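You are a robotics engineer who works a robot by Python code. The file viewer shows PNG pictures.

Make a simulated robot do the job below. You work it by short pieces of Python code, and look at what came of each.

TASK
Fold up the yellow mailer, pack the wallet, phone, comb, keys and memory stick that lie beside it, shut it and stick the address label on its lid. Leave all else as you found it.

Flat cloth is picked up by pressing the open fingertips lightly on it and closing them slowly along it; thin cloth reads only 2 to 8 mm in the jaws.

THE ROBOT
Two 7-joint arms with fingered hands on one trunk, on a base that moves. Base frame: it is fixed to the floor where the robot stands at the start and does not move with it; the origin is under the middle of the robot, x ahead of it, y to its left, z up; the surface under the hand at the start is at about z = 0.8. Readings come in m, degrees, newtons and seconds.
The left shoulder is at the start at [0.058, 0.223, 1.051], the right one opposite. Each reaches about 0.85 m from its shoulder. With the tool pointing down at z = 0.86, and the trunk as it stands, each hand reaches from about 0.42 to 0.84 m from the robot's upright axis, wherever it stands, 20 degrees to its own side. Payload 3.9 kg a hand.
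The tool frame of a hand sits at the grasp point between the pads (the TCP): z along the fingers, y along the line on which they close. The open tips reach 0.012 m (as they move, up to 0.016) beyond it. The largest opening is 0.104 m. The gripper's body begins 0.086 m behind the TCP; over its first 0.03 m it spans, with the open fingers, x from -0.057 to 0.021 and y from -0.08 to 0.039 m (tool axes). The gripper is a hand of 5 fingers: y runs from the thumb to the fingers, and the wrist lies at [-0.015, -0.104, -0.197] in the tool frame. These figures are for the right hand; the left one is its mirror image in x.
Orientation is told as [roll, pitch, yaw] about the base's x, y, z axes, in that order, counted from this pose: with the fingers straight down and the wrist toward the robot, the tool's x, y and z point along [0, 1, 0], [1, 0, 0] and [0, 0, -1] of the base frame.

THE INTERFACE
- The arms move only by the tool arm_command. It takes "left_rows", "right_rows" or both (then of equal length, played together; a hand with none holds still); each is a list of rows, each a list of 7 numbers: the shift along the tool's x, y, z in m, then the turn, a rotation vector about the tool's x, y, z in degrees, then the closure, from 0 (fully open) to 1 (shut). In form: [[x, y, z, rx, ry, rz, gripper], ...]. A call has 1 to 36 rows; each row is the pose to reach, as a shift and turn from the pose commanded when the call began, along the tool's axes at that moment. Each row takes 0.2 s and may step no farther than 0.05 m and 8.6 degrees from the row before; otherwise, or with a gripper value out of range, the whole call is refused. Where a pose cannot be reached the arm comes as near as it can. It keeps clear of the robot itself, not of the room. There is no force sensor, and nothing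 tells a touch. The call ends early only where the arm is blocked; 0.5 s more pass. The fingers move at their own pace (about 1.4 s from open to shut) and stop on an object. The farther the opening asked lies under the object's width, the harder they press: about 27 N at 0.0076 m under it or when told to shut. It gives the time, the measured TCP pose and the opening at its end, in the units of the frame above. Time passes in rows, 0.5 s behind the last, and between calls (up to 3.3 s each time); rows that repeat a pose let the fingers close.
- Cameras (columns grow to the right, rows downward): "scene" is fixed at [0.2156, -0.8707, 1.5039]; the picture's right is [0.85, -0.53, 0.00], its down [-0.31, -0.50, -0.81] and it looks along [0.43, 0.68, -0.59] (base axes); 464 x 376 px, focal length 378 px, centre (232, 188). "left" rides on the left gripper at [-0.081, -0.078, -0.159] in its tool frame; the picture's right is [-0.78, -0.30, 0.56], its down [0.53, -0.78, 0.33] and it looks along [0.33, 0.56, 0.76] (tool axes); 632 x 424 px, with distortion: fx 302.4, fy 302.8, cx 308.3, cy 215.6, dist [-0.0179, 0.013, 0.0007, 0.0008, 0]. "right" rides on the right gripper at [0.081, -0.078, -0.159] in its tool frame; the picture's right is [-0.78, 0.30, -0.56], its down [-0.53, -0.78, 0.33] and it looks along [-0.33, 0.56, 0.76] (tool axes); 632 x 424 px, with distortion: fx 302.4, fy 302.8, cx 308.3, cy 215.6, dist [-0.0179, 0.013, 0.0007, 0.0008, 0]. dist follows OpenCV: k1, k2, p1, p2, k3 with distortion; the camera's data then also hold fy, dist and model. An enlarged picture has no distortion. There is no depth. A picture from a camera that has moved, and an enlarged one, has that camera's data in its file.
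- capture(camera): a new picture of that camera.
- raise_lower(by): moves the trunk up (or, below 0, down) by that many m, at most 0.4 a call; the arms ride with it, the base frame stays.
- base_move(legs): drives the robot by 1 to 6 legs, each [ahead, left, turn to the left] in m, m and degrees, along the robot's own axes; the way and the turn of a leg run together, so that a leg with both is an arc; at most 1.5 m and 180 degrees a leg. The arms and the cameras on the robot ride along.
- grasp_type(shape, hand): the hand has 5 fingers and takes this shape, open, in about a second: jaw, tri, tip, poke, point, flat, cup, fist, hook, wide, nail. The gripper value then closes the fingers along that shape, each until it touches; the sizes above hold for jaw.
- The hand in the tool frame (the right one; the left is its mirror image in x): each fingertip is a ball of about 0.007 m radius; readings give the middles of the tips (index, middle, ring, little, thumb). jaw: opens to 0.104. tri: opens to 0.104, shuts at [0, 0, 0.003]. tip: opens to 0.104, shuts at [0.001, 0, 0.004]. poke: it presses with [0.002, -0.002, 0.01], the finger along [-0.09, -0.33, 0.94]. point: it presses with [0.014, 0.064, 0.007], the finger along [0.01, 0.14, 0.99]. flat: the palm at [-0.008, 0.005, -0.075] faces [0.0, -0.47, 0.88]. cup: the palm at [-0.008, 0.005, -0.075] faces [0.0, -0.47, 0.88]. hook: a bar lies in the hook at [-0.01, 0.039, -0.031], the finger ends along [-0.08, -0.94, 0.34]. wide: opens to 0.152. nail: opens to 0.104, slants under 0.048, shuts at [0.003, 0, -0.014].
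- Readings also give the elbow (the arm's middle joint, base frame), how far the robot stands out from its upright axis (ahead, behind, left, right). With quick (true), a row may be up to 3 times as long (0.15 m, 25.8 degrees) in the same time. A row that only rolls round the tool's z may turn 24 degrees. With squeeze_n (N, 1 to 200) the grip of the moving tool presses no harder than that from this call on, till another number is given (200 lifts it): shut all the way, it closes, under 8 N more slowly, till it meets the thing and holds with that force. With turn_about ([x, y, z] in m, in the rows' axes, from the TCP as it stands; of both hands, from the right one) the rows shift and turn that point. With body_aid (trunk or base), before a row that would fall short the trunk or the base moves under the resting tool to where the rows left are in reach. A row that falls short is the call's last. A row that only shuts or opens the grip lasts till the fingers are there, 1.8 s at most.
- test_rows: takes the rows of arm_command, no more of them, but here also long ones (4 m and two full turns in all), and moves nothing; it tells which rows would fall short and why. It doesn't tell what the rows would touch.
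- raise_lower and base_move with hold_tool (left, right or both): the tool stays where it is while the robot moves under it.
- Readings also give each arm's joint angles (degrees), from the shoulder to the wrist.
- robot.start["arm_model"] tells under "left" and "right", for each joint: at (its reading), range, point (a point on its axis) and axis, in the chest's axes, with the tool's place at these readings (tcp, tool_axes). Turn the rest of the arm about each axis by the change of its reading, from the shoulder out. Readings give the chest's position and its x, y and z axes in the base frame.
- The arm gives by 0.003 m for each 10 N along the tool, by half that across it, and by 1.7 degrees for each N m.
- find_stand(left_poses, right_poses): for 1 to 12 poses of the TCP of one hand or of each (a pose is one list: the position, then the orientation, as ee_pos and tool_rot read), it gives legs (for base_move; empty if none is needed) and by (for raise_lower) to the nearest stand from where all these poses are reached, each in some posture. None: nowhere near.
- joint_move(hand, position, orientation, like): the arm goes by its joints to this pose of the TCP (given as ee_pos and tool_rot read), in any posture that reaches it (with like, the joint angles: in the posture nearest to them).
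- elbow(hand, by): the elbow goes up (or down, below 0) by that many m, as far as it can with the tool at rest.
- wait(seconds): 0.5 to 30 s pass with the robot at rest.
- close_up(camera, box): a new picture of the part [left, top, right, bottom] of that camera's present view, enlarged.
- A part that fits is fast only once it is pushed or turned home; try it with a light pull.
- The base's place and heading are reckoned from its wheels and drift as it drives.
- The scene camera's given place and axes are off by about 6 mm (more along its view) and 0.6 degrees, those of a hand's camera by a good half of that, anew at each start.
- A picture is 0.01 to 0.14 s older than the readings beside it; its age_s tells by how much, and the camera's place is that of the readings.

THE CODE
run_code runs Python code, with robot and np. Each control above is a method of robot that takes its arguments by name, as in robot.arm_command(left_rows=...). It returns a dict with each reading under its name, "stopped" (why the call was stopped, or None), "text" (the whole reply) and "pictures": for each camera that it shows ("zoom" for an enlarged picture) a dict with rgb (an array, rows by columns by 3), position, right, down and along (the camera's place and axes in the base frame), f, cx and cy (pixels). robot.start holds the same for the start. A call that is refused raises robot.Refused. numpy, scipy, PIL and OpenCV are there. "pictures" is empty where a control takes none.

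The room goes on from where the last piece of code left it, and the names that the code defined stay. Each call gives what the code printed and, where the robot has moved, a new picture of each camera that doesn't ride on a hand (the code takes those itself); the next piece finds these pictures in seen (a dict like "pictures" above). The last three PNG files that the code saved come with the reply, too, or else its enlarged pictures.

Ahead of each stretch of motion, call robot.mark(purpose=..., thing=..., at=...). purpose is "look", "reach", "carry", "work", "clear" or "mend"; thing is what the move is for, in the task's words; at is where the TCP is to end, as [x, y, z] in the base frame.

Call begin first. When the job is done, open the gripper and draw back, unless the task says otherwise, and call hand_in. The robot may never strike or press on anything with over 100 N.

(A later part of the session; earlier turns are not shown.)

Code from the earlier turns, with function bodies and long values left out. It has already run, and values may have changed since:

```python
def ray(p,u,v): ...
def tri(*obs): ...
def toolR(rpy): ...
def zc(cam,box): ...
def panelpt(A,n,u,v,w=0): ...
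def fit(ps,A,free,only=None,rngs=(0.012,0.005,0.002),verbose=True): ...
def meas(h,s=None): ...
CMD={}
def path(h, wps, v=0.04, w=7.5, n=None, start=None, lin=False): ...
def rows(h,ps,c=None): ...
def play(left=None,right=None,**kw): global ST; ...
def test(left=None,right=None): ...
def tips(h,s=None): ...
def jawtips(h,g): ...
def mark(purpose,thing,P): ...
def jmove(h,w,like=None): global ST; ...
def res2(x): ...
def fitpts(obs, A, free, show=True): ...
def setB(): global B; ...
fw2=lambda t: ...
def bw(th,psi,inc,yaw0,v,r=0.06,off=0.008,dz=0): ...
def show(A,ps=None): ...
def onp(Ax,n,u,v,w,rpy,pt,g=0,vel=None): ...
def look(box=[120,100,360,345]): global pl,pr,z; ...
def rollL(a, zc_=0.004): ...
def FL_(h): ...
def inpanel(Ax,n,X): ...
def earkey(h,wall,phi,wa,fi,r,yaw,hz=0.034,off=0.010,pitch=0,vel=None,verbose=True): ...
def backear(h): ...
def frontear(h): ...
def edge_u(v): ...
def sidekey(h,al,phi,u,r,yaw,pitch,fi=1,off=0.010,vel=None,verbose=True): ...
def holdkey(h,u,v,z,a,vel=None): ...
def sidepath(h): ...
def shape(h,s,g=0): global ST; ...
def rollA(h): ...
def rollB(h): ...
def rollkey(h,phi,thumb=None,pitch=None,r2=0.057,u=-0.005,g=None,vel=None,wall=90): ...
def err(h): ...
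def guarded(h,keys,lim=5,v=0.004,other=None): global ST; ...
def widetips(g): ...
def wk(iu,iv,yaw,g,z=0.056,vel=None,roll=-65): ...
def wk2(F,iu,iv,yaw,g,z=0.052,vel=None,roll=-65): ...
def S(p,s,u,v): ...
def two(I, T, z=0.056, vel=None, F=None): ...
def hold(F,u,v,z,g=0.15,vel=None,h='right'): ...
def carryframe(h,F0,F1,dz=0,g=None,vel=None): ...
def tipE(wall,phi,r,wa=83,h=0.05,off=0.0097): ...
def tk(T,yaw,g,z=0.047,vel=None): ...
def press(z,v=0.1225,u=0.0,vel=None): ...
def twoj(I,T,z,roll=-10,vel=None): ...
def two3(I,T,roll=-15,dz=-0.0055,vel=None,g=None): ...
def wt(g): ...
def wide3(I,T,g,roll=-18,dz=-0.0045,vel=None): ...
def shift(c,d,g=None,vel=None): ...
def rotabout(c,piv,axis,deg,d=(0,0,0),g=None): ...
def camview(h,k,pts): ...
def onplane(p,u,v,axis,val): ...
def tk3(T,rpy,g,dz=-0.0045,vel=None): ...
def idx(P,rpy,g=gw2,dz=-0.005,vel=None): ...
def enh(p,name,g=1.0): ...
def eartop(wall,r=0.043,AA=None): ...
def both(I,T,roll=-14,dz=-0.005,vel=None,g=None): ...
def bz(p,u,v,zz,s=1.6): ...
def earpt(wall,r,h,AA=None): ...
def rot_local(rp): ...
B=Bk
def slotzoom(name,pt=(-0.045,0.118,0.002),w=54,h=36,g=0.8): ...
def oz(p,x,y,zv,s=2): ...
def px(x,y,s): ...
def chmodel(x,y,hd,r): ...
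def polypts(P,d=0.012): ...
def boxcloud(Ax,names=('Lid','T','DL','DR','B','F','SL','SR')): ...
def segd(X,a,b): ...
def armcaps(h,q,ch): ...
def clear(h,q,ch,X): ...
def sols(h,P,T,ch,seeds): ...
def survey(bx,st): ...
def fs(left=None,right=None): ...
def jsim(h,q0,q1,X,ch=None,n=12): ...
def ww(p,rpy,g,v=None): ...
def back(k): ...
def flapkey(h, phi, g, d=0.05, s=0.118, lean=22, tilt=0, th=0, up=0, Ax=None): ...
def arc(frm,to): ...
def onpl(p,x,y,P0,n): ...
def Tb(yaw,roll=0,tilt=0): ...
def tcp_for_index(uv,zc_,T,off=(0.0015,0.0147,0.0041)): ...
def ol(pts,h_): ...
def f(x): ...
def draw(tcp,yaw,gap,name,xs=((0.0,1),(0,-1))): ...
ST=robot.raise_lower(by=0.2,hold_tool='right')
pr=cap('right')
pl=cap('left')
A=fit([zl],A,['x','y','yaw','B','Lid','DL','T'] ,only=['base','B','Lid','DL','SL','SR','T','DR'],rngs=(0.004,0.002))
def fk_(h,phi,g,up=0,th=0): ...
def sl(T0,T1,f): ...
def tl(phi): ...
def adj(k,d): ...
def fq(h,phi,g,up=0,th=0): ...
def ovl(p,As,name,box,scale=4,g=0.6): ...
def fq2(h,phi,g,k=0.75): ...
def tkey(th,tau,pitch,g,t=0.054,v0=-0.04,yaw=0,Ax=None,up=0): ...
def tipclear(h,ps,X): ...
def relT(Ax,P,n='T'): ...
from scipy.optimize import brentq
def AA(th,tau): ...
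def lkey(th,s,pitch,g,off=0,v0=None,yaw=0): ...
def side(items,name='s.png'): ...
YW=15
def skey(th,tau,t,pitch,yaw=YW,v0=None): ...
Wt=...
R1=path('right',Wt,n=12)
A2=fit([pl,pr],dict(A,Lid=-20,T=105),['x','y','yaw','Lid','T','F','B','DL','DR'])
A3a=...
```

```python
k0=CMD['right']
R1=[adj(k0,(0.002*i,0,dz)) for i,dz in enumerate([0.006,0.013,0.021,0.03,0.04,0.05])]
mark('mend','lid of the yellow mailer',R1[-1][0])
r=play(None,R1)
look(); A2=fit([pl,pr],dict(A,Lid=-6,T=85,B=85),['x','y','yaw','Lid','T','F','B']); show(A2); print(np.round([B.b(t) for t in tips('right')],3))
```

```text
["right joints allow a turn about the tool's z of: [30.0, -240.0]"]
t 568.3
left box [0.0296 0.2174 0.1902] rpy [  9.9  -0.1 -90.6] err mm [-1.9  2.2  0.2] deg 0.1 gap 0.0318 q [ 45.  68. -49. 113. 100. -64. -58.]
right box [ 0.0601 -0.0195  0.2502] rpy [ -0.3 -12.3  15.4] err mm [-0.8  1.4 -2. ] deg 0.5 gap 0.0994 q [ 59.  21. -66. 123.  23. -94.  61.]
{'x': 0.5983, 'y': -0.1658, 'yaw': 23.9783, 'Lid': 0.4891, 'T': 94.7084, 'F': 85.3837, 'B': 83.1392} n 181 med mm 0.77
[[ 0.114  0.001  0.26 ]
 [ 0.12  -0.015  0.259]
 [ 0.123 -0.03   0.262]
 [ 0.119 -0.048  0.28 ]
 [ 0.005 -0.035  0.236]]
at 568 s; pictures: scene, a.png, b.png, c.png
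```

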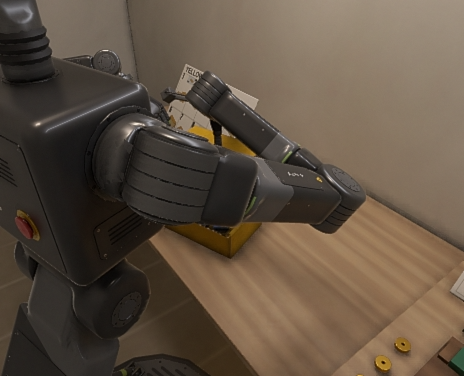

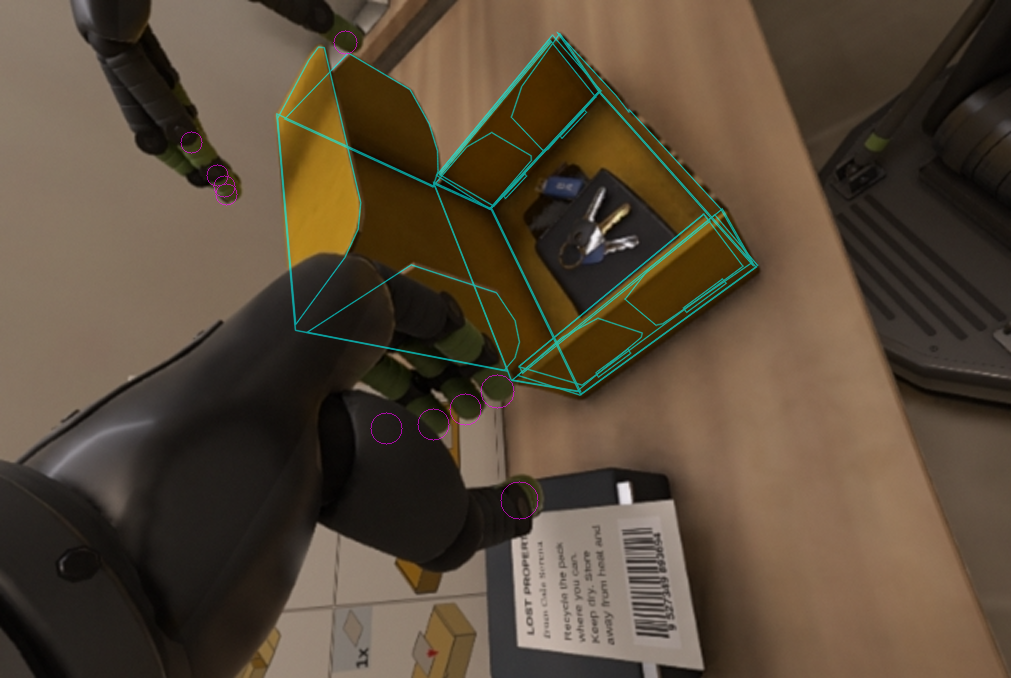

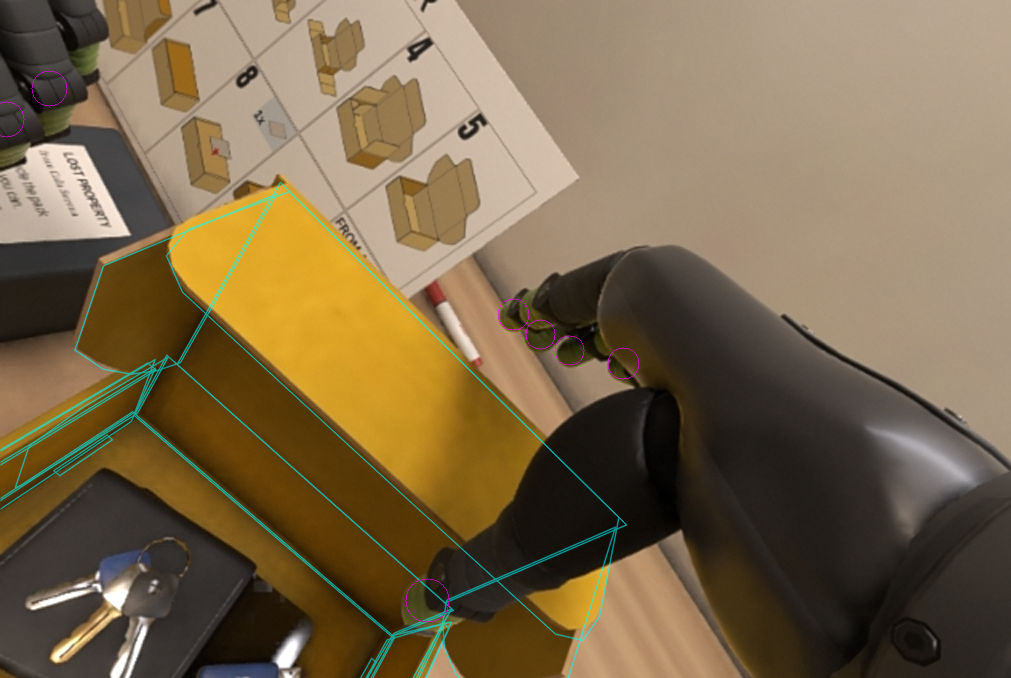

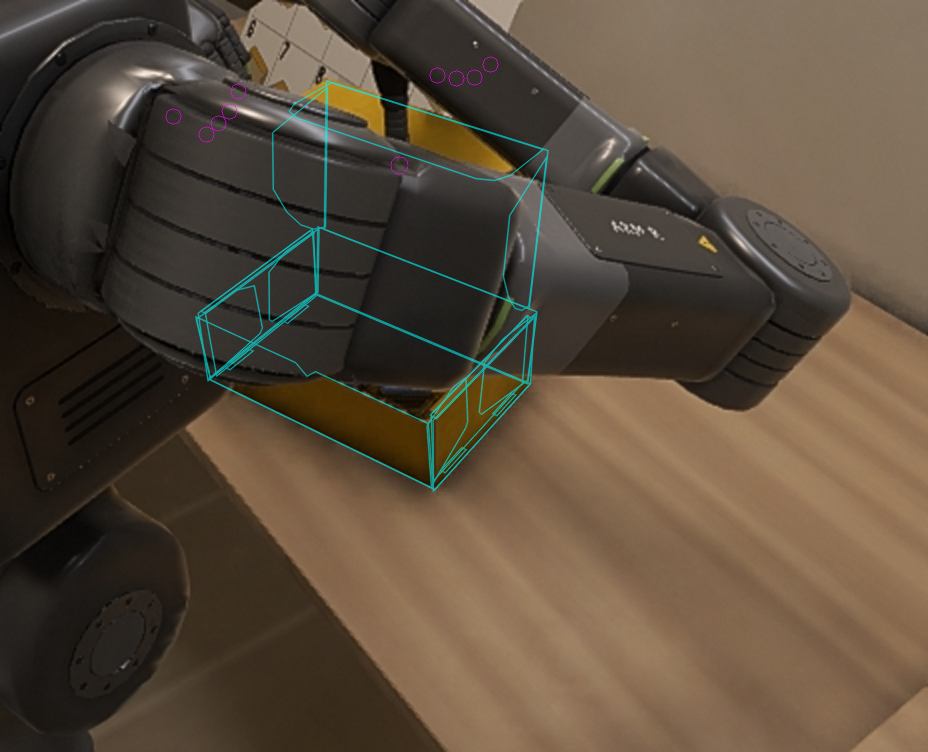

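```python
A.update(x=0.599,y=-0.1655,yaw=24.0,T=94.7,F=85,B=83.1,Lid=0.5); setB()
k1=lkey(-6.4,0.138,-12,0,off=0.011,yaw=YW)
A['B']=86; k2=lkey(2,0.137,-12,0,yaw=YW); A['B']=88; k3=lkey(13,0.133,-11,0,yaw=YW); k4=lkey(26,0.125,-9,0,yaw=YW)
R1=path('right',[k1+(0.02,),k2+(0.02,),k3+(0.018,),k4+(0.018,)])
print([np.round(B.b(k[0]+k[1]@jawtips('right',0)[0]),3).tolist() for k in R1], np.round(B.b(panelpt(A2,'Lid',0.3095,0,-0.0027)),4))
side([(A2,k1),(AA(13,94.7),k3),(AA(26,94.7),k4)])
test(None,R1)
```

```text
[[0.122, 0.0, 0.234], [0.123, 0.0, 0.216], [0.122, 0.0, 0.212], [0.101, 0.0, 0.213], [0.081, 0.0, 0.213], [0.065, 0.0, 0.21], [0.049, 0.0, 0.203], [0.035, 0.0, 0.193]] [ 0.1061 -0.      0.2283]
8 rows: every row is in reach
right fingertips at the last pose, as now bent (base frame): [[0.629, -0.151, 0.995], [0.64, -0.164, 0.994], [0.65, -0.176, 0.997], [0.654, -0.193, 1.015], [0.542, -0.229, 0.977]]
at 568 s; pictures: scene, s.png
```

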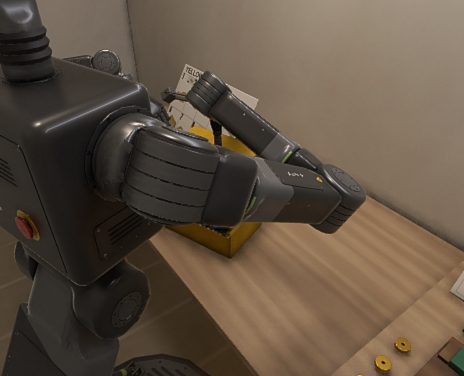

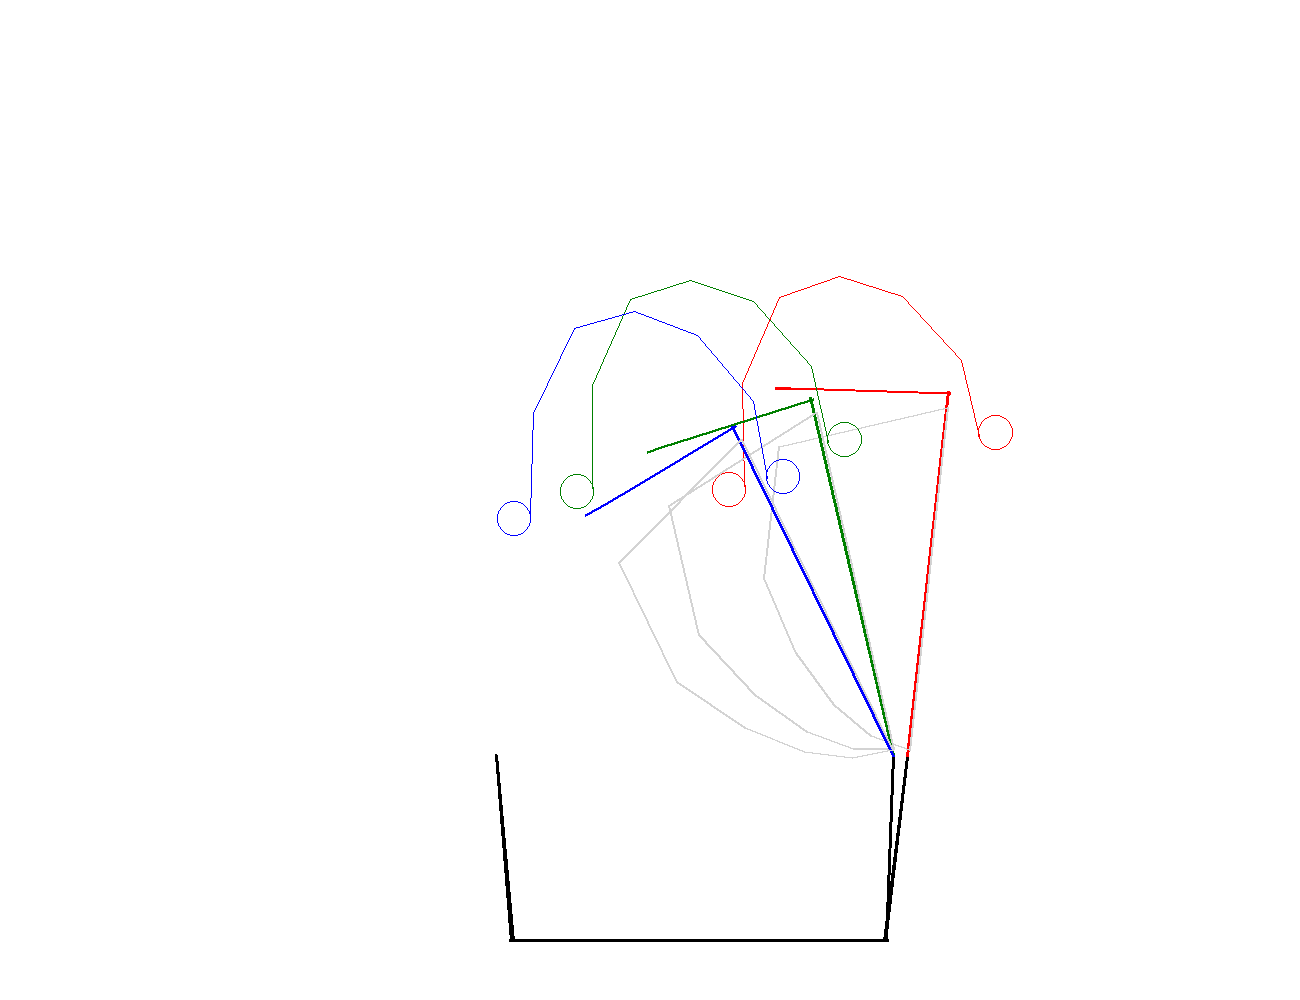

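```python
mark('work','lid of the yellow mailer',R1[-1][0])
r=play(None,R1)
look(); A2=fit([pl,pr],AA(26,94.7),['x','y','yaw','Lid','T','F','B']); show(A2); print(relT(A2,tips('right'),'Lid').tolist())
```

```text
["right joints allow a turn about the tool's z of: [20.0, -260.0]"]
t 570.4
left box [0.0303 0.2178 0.1902] rpy [  9.9  -0.1 -90.4] err mm [-2.2  2.2  0.2] deg 0.1 gap 0.0318 q [ 45.  68. -49. 113. 100. -64. -58.]
right box [-0.0215 -0.0192  0.1853] rpy [-0.3 -9.4 15. ] err mm [-0.9  1.8 -1.6] deg 0.5 gap 0.1019 q [  49.   22.  -75.  133.   12. -100.   68.]
{'x': 0.5994, 'y': -0.1617, 'yaw': 24.306, 'Lid': 23.1584, 'T': 89.594, 'F': 83.958, 'B': 92.4242} n 220 med mm 0.60
[[0.1232, -0.0106], [0.1196, -0.0148], [0.1208, -0.0196], [0.139, -0.0245], [0.1548, 0.0972]]
at 570 s; pictures: scene, a.png, b.png, c.png
```

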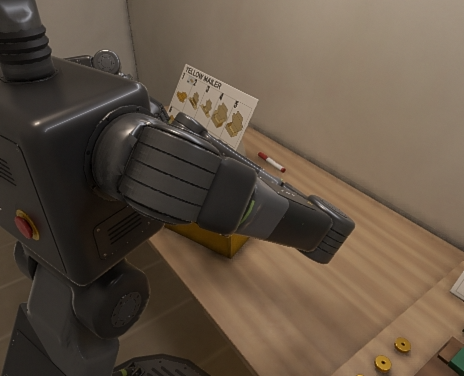

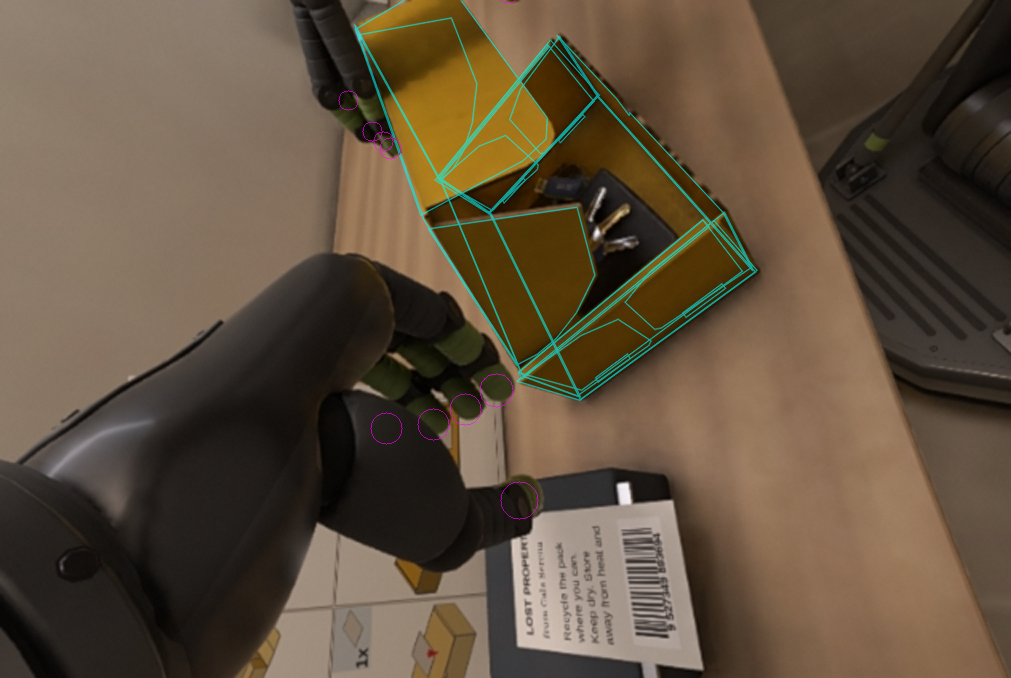

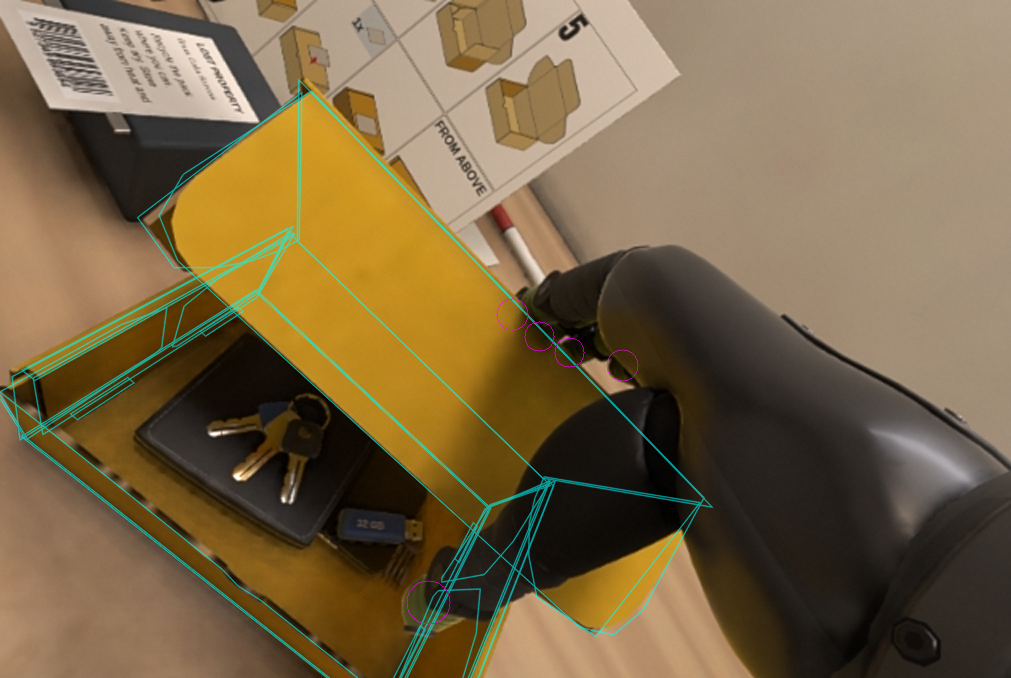

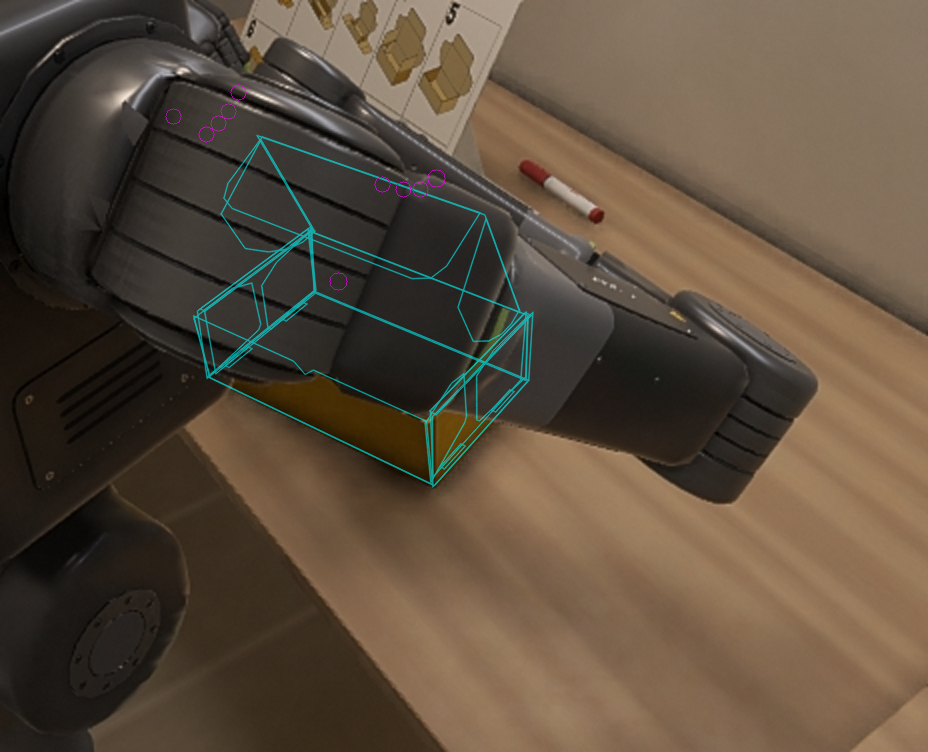

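```python
z1=zc('left',[300,120,440,260]); enh(z1,'a.png',0.6)
z2=zc('right',[240,260,440,424]); enh(z2,'b.png',0.6)
```

```text
at 570 s; pictures: a.png, b.png
```

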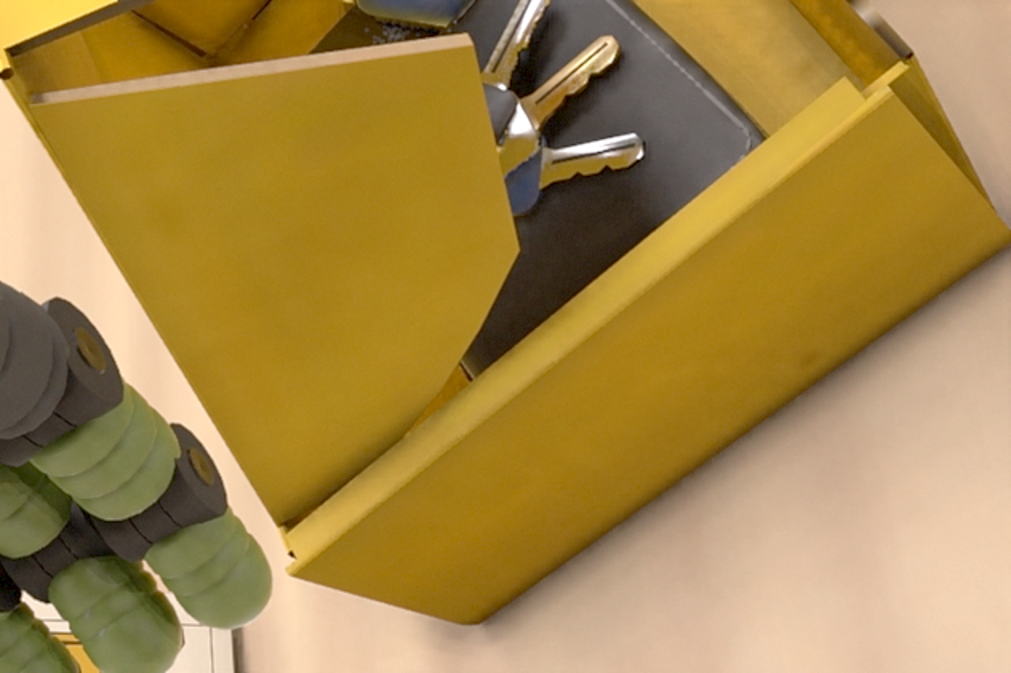

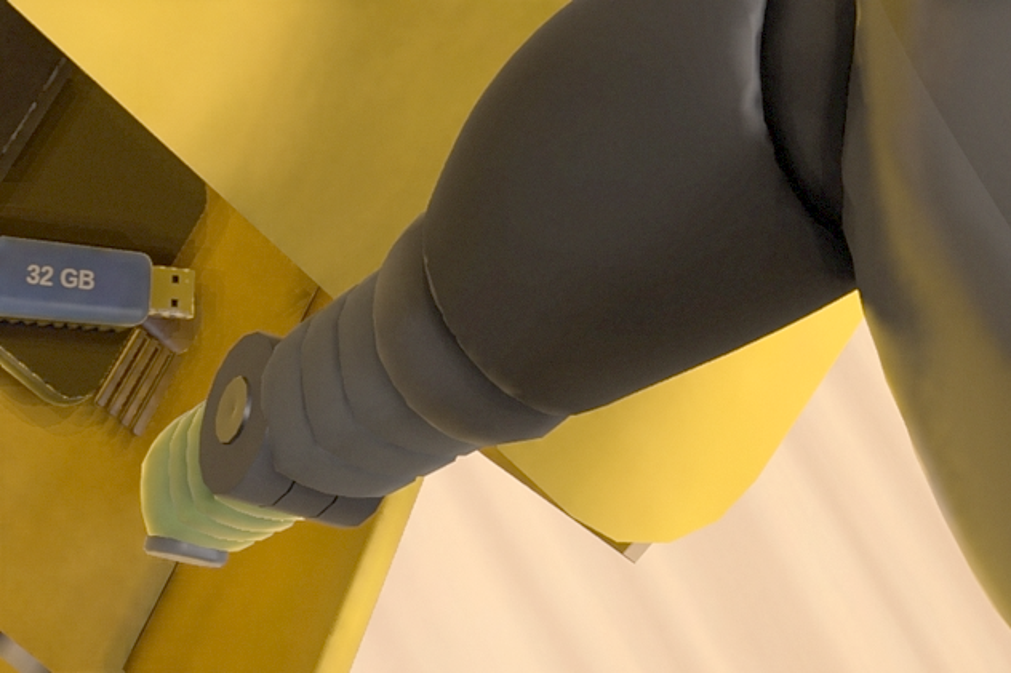

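```python
A.update(B=90.5,F=84,y=-0.164,T=93); setB()
ka=lkey(37,0.119,-8,0.0,yaw=YW); kb=lkey(47,0.111,-9,0.22,yaw=YW); kc=skey(57,103,0.042,-13); kd=skey(64,103,0.036,-14); ke=skey(71,98,0.026,-13)
for k,a in ((ka,AA(37,93)),(kb,AA(47,93)),(kc,AA(57,103)),(kd,AA(64,103)),(ke,AA(71,98))):
    tp=np.array([k[0]+k[1]@t for t in jawtips('right',k[2])]); print(round(k[2],3),np.round(B.b(k[0]),3),relT(a,tp[:3],'Lid').tolist(),relT(a,tp[4:],'T').tolist())
side([(AA(37,93),ka),(AA(47,93),kb),(AA(57,103),kc),(AA(64,103),kd),(AA(71,98),ke)])
R1=path('right',[ka,kb,kc],v=0.014); print([round(k[2],2) for k in R1]); test(None,R1+[kd,ke])
```

```text
0.0 [-0.042 -0.021  0.172] [[0.119, -0.0097], [0.1155, -0.0127], [0.1159, -0.019]] [[0.089, -0.0267]]
0.22 [-0.041 -0.018  0.155] [[0.111, -0.0097], [0.1072, -0.0122], [0.1065, -0.0184]] [[0.0621, -0.0185]]
0.412 [-0.037 -0.018  0.135] [[0.102, -0.0097], [0.0979, -0.0117], [0.0965, -0.0176]] [[0.042, -0.0097]]
0.418 [-0.041 -0.019  0.123] [[0.0987, -0.0097], [0.0944, -0.0112], [0.0924, -0.0168]] [[0.036, -0.0097]]
0.454 [-0.047 -0.019  0.114] [[0.1005, -0.0097], [0.096, -0.0107], [0.0933, -0.016]] [[0.026, -0.0097]]
[0.0, 0.01, 0.16, 0.29, 0.41]
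7 rows: every row is in reach
right fingertips at the last pose, as now bent (base frame): [[0.604, -0.159, 0.925], [0.615, -0.171, 0.924], [0.625, -0.184, 0.927], [0.628, -0.202, 0.945], [0.519, -0.236, 0.899]]
at 570 s; pictures: scene, s.png
```

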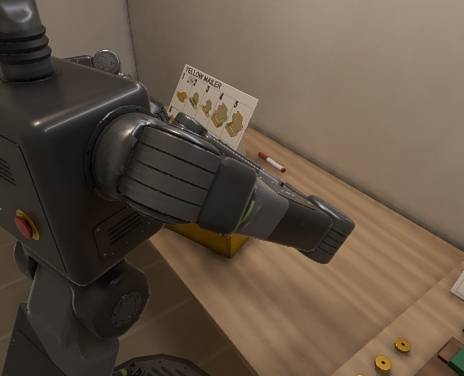

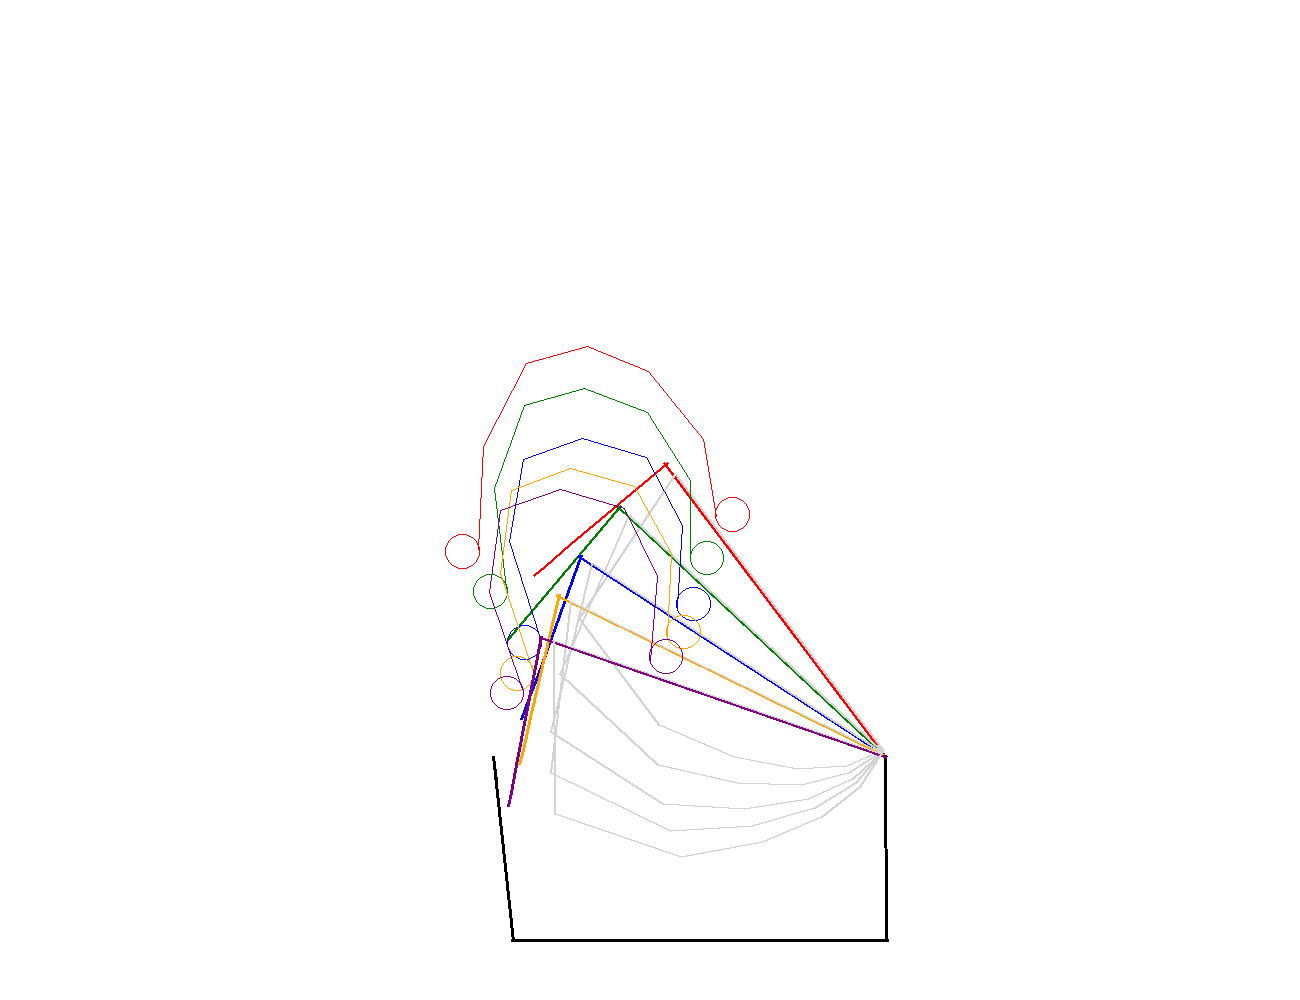

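```python
R1=path('right',[ka,kb,kc],v=0.012); print([round(k[2],2) for k in R1])
R1=[(k[0],k[1],0.0 if k[2]<0.04 else k[2]) for k in R1]
mark('work','lid of the yellow mailer',R1[-1][0])
r=play(None,R1)
look(); A2=fit([pl,pr],AA(57,103),['x','y','yaw','Lid','T','F','B']); show(A2); print(relT(A2,tips('right'),'Lid').tolist(),relT(A2,tips('right')[4:],'T').tolist())
```

```text
[0.0, 0.0, 0.08, 0.21, 0.31, 0.41]
["right joints allow a turn about the tool's z of: [50.0, -280.0]"]
t 572.1
left box [0.0298 0.2162 0.1899] rpy [  9.9  -0.2 -90.4] err mm [-2.1  1.9 -0.1] deg 0.2 gap 0.0318 q [ 45.  68. -49. 113. 100. -64. -58.]
right box [-0.0404 -0.0166  0.1335] rpy [ -0.4 -13.2  15.3] err mm [-3.1  1.8 -1.4] deg 0.5 gap 0.0874 q [ 43.  24. -84. 131.  -2. -94.  72.]
{'x': 0.5957, 'y': -0.1655, 'yaw': 22.7949, 'Lid': 48.7524, 'T': 96.1143, 'F': 86.5249, 'B': 92.542} n 142 med mm 0.58
[[0.0926, -0.008], [0.0874, -0.0135], [0.0892, -0.0146], [0.0974, -0.026], [0.1471, 0.0633]] [[0.0644, -0.0018]]
at 572 s; pictures: scene, a.png, b.png, c.png
```

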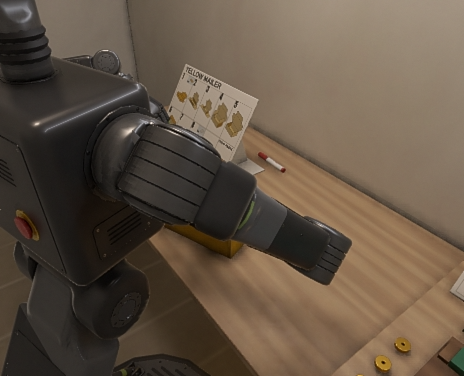

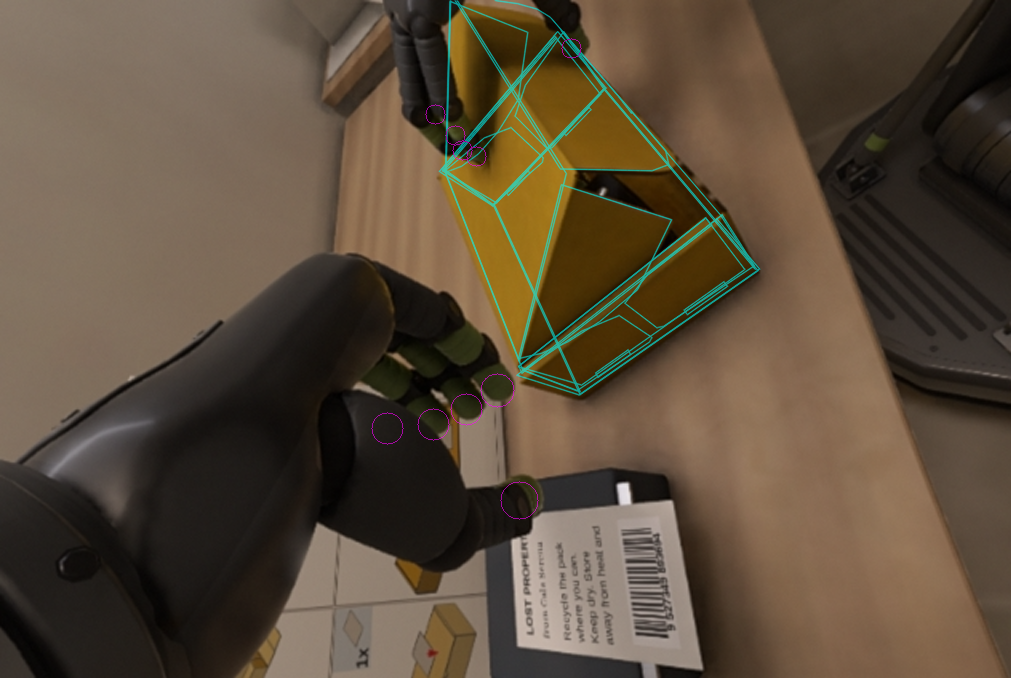

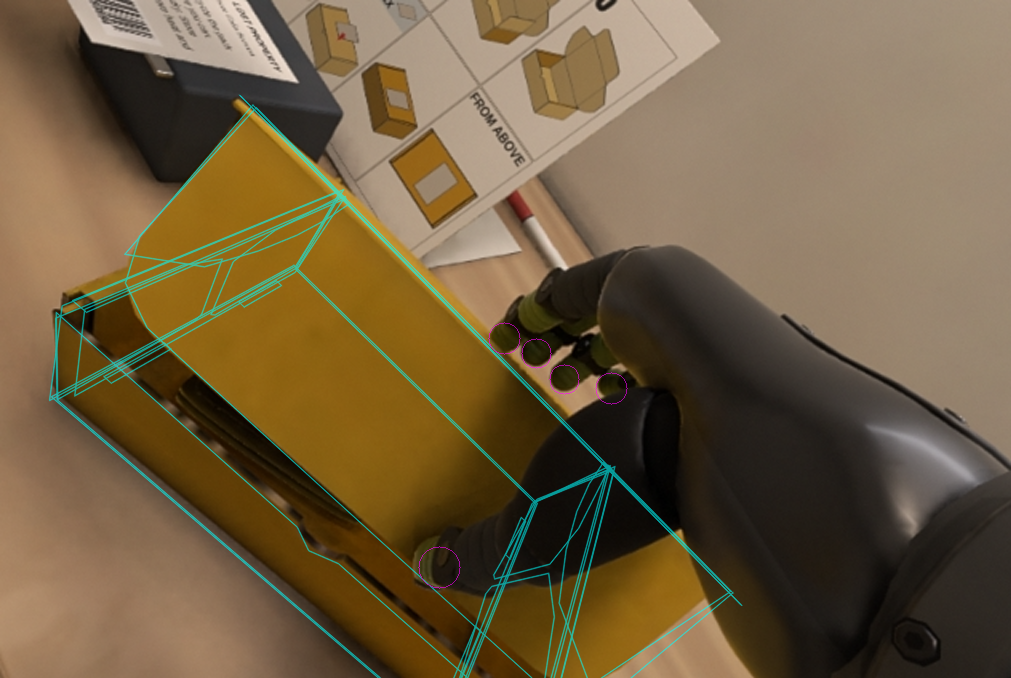

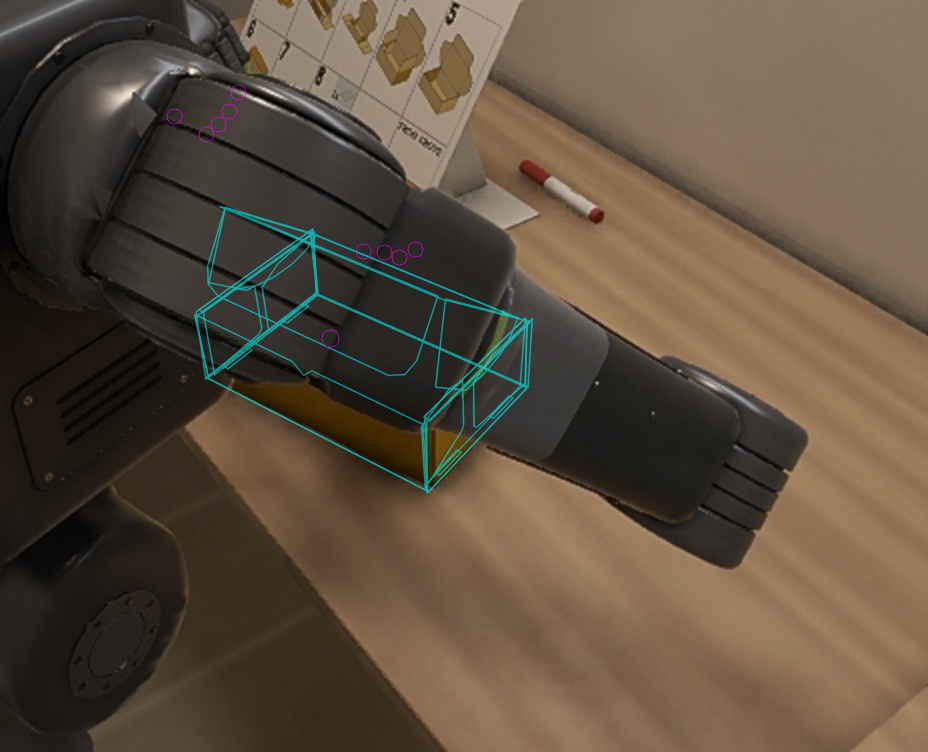

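```python
rr=robot.capture(camera='right'); print([k for k in rr.keys()]); print(rr['text'][:900])
look(); A2=fit([pl,pr],dict(AA(54,98)),['x','y','Lid','T','F']); show(A2)
```

```text
['stopped', 'text', 'taken', 'pictures']
taken
{'x': 0.597, 'y': -0.1625, 'Lid': 51.3163, 'T': 91.3743, 'F': 86.2201} n 156 med mm 0.46
at 572 s; pictures: a.png, b.png, c.png
```

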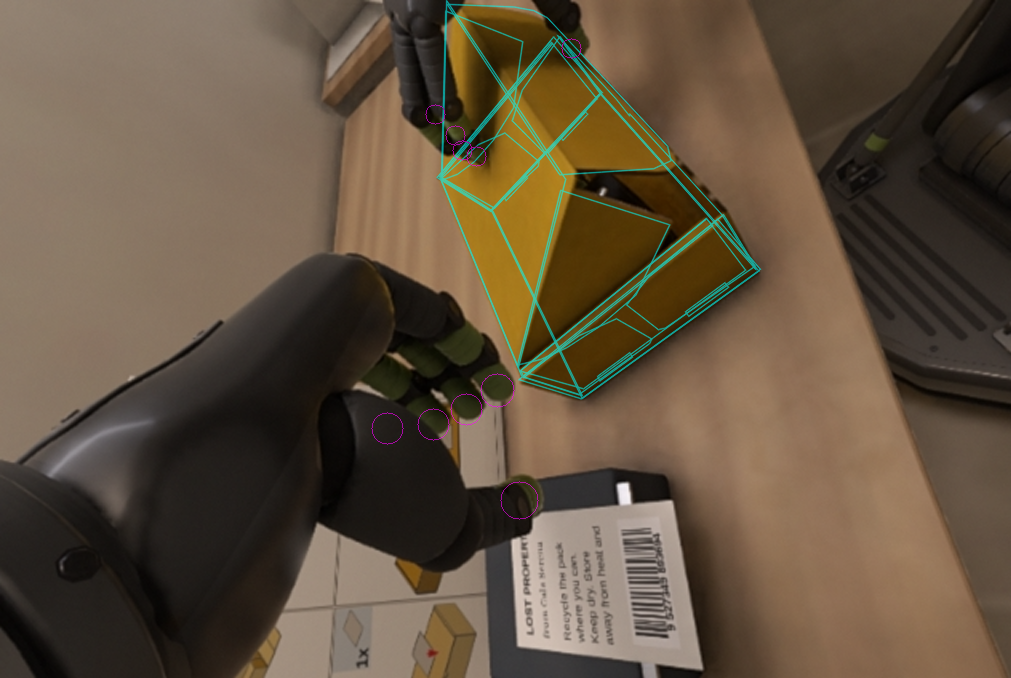

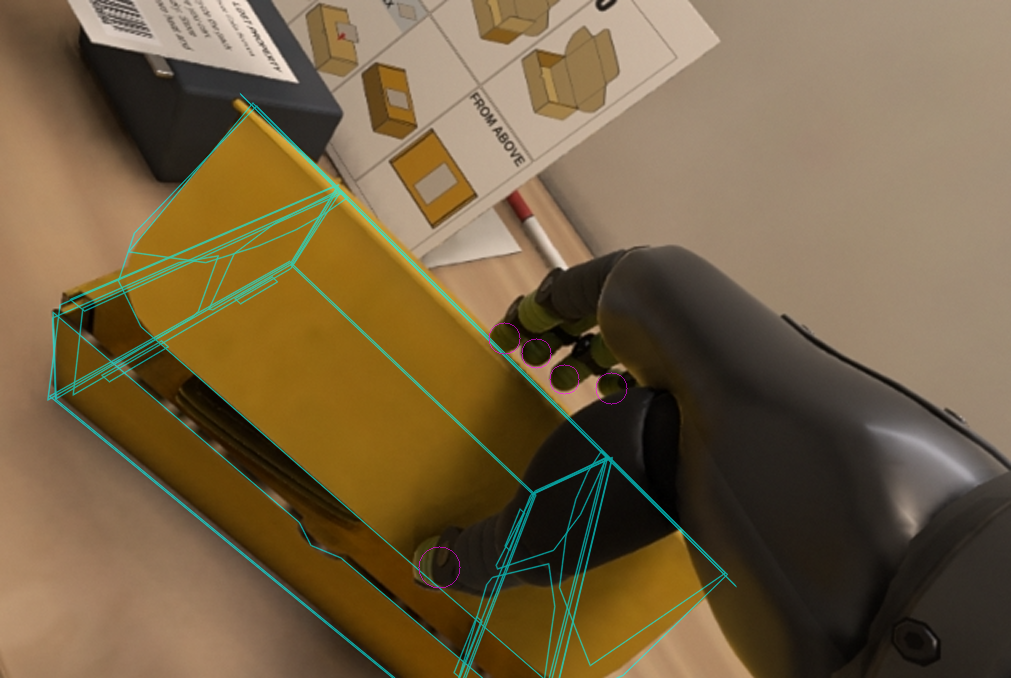

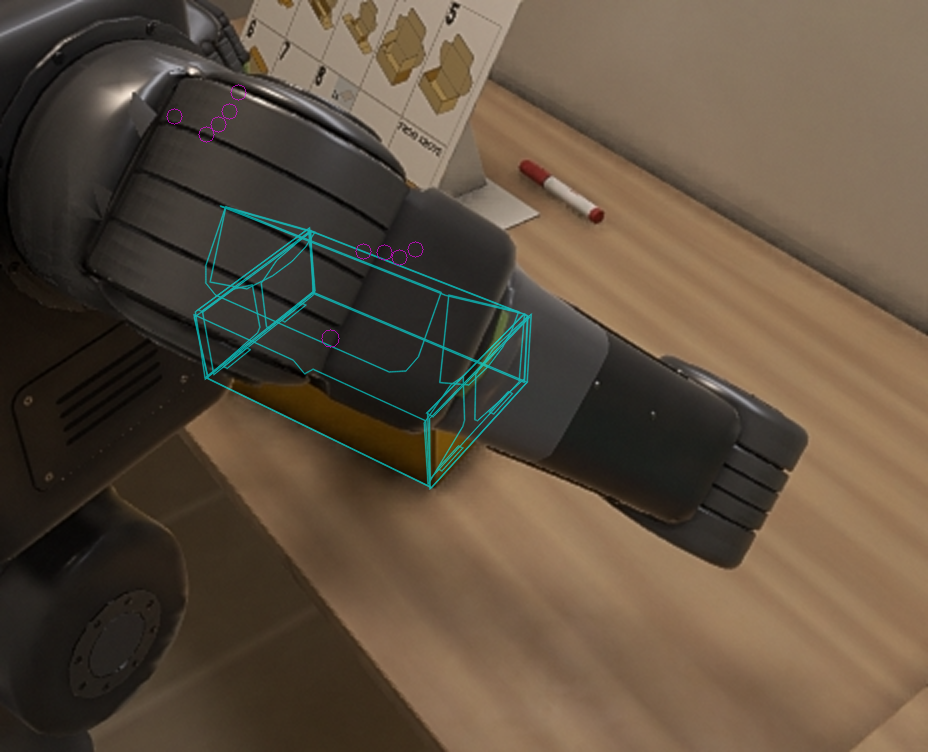

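```python
z1=zc('left',[330,60,490,220]); enh(z1,'a.png',0.6)
z2=zc('right',[20,40,240,280]); enh(z2,'b.png',0.6)
print(ST['right_fingertips']); print(np.round([B.b(t) for t in tips('right')],4)); print(z1['rgb'].shape,z2['rgb'].shape)
```

```text
[[0.0064, 0.048, 0.0041], [-0.011, 0.0508, 0.0038], [-0.0272, 0.0458, 0.0007], [-0.0428, 0.0453, -0.0137], [-0.0003, -0.0474, 0.0039]]
[[ 0.004   0.0021  0.1404]
 [ 0.0111 -0.014   0.1415]
 [ 0.0099 -0.0311  0.1435]
 [ 0.0104 -0.047   0.1575]
 [-0.0839 -0.0289  0.1189]]
(421, 632, 3) (421, 632, 3)
at 572 s; pictures: a.png, b.png
```

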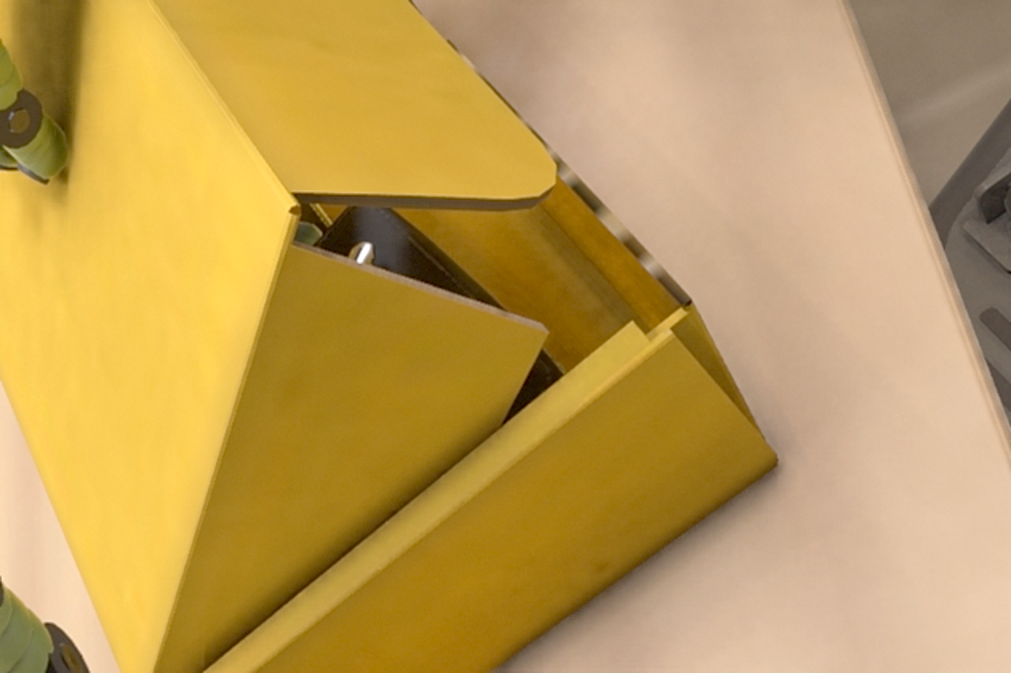

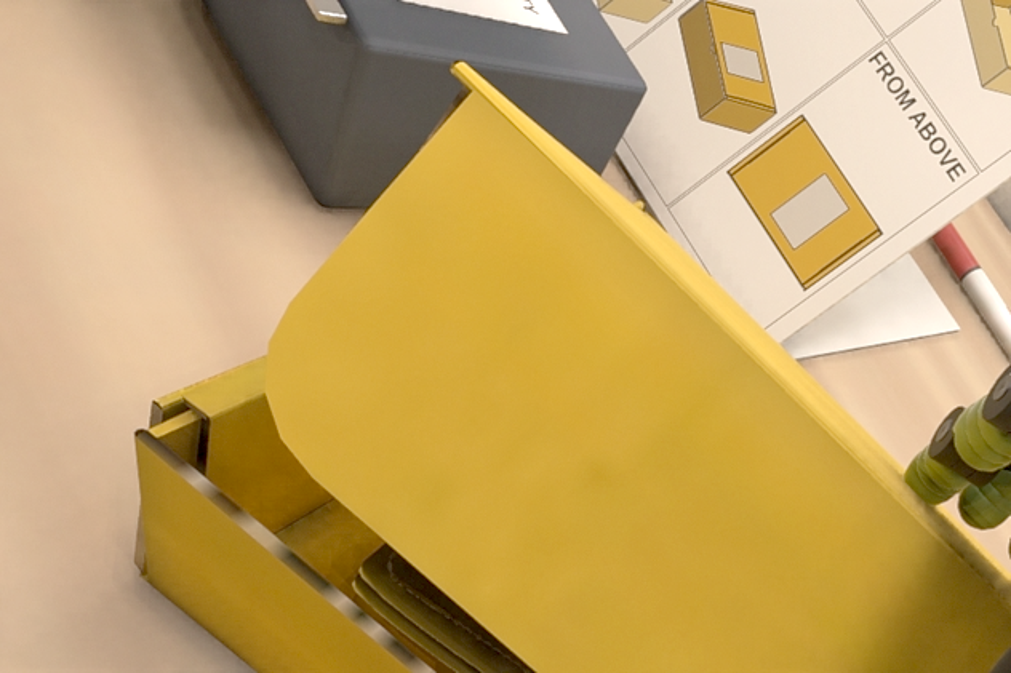

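```python
def T2(a,b):
    res=tri([(z1,*px(*a,1.6)),(z2,*px(*b,1.6))]) if False else None
    ra=ray(z1,*px(*a,1.6)); rb=ray(z2,*px(*b,1.6)); return ra,rb
print(T2((295,208),(457,66)))
```

```text
((array([0.4084, 0.0725, 1.1352]), array([ 0.4065, -0.6165, -0.6743])), (array([ 0.435 , -0.2006,  1.0698]), array([ 0.431 ,  0.7101, -0.5568])))
at 572 s; pictures: none, as the robot has not moved
```

```python
def T2(a,b):
    X,e=tri((z1,*px(*a,1.6)),(z2,*px(*b,1.6))); return np.round(B.b(X),4),e
print('ridge',T2((293,206),(457,64)))
print('F top',T2((691,303),(138,432)))
print('SL top front',T2((671,331),(153,402)))
print('bottom',T2((777,462),(136,565)))
print('tuck c1',T2((537,197),(268,345)),T2((555,183),(266,392)),T2((556,163),(280,440)),T2((545,143),(320,483)))
# free edge: intersect the two image planes
def plane(p,a,b):
    o,d1=ray(p,*px(*a,1.6)); _,d2=ray(p,*px(*b,1.6)); n=np.cross(d1,d2); return o,n/np.linalg.norm(n)
o,n=plane(z2,(335,497),(530,668))
for q in [(545,143),(480,75),(420,12)]:
    print('edge',np.round(B.b(onpl(z1,*px(*q,1.6),o,n)),4))
o,n=plane(z2,(175,455),(420,660))
for q in [(691,303),(620,228),(560,163)]:
    print('F',np.round(B.b(onpl(z1,*px(*q,1.6),o,n)),4))
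```

```text
ridge (array([-0.0475,  0.116 ,  0.1692]), [0.0015, 0.0015])
F top (array([-0.0856,  0.125 ,  0.0778]), [0.0018, 0.0018])
SL top front (array([-0.0797,  0.1285,  0.0794]), [0.0014, 0.0014])
bottom (array([-0.0786,  0.1293,  0.0035]), [0.0016, 0.0016])
tuck c1 (array([-0.0775,  0.11  ,  0.1189]), [0.0014, 0.0014]) (array([-0.0814,  0.1053,  0.1131]), [0.0016, 0.0016]) (array([-0.0841,  0.0981,  0.1091]), [0.0015, 0.0015]) (array([-0.0846,  0.0891,  0.1064]), [0.0023, 0.0023])
edge [-0.0863  0.0974  0.114 ]
edge [-0.0861  0.0696  0.1134]
edge [-0.0859  0.0407  0.1128]
F [-0.0869  0.1321  0.0873]
F [-0.0867  0.106   0.0874]
F [-0.0868  0.0814  0.088 ]
at 572 s; pictures: none, as the robot has not moved
```

```python
A.update(F=86)
a=AA(54.3,95)
print('ridge',np.round(B.b(panelpt(a,'Lid',0.3095,0.11,-0.002)),4),'tip',np.round(B.b(panelpt(a,'T',0.382,0.09,-0.0027)),4),'F',np.round(B.b(panelpt(a,'F',-0.1565,0.12,-0.0027)),4))
print(relT(a,tips('right'),'Lid').tolist(),relT(a,tips('right')[4:],'T').tolist())
G=0.23
def gkey(th,tau,t,g=G,yaw=YW,v0=-0.029,w=0.0085):
    Ax=AA(th,tau); P=panelpt(Ax,'T',0.3095+t,v0,-w); jt=jawtips('right',g)
    f=lambda p: relT(Ax,(P+B.R@toolR((0,p,yaw))@(jt[0]-jt[4]))[None],'Lid')[0,1]+0.0085
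    p=brentq(f,-45,15); T=B.R@toolR((0,p,yaw)); k=(P-T@jt[4],T,g)
    print(th,tau,t,'pitch %.1f'%p,np.round(B.b(k[0]),4),'s',relT(Ax,(k[0]+T@jt[0])[None],'Lid')[0,0],'thumb',np.round(B.b(P),4),'tip',np.round(B.b(panelpt(Ax,'T',0.382,0,-0.0027)),4))
    return k
ks=[gkey(54.3,95,0.062),gkey(57,101,0.056),gkey(60,105,0.05),gkey(63.5,105,0.045),gkey(67,104,0.039)]
print(np.round(B.b(meas('right')[0]),4),np.round(B.b(CMD['right'][0]),4))
```

```text
ridge [-0.0455  0.11    0.1673] tip [-0.0849  0.09    0.1049] F [-0.086   0.12    0.0767]
[[0.0972, -0.0091], [0.092, -0.0141], [0.0941, -0.0151], [0.1019, -0.0267], [0.1559, 0.0597]] [[0.06, -0.009]]
54.3 95 0.062 pitch -14.9 [-0.0402 -0.0171  0.1314] s 0.098 thumb [-0.0845 -0.029   0.1169] tip [-0.0849  0.      0.1049]
57 101 0.056 pitch -12.2 [-0.0335 -0.017   0.1236] s 0.0861 thumb [-0.0784 -0.029   0.1113] tip [-0.0792  0.      0.0938]
60 105 0.05 pitch -10.0 [-0.0295 -0.0169  0.1178] s 0.0782 thumb [-0.0749 -0.029   0.1072] tip [-0.0751 -0.      0.084 ]
63.5 105 0.045 pitch -9.7 [-0.03   -0.0168  0.113 ] s 0.0757 thumb [-0.0754 -0.029   0.1027] tip [-0.0752  0.      0.0746]
67 104 0.039 pitch -8.8 [-0.031  -0.0168  0.109 ] s 0.0741 thumb [-0.0765 -0.029   0.0995] tip [-0.076   0.      0.0655]
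[-0.0404 -0.0166  0.1335] [-0.0372 -0.0184  0.1349]
at 572 s; pictures: none, as the robot has not moved
```

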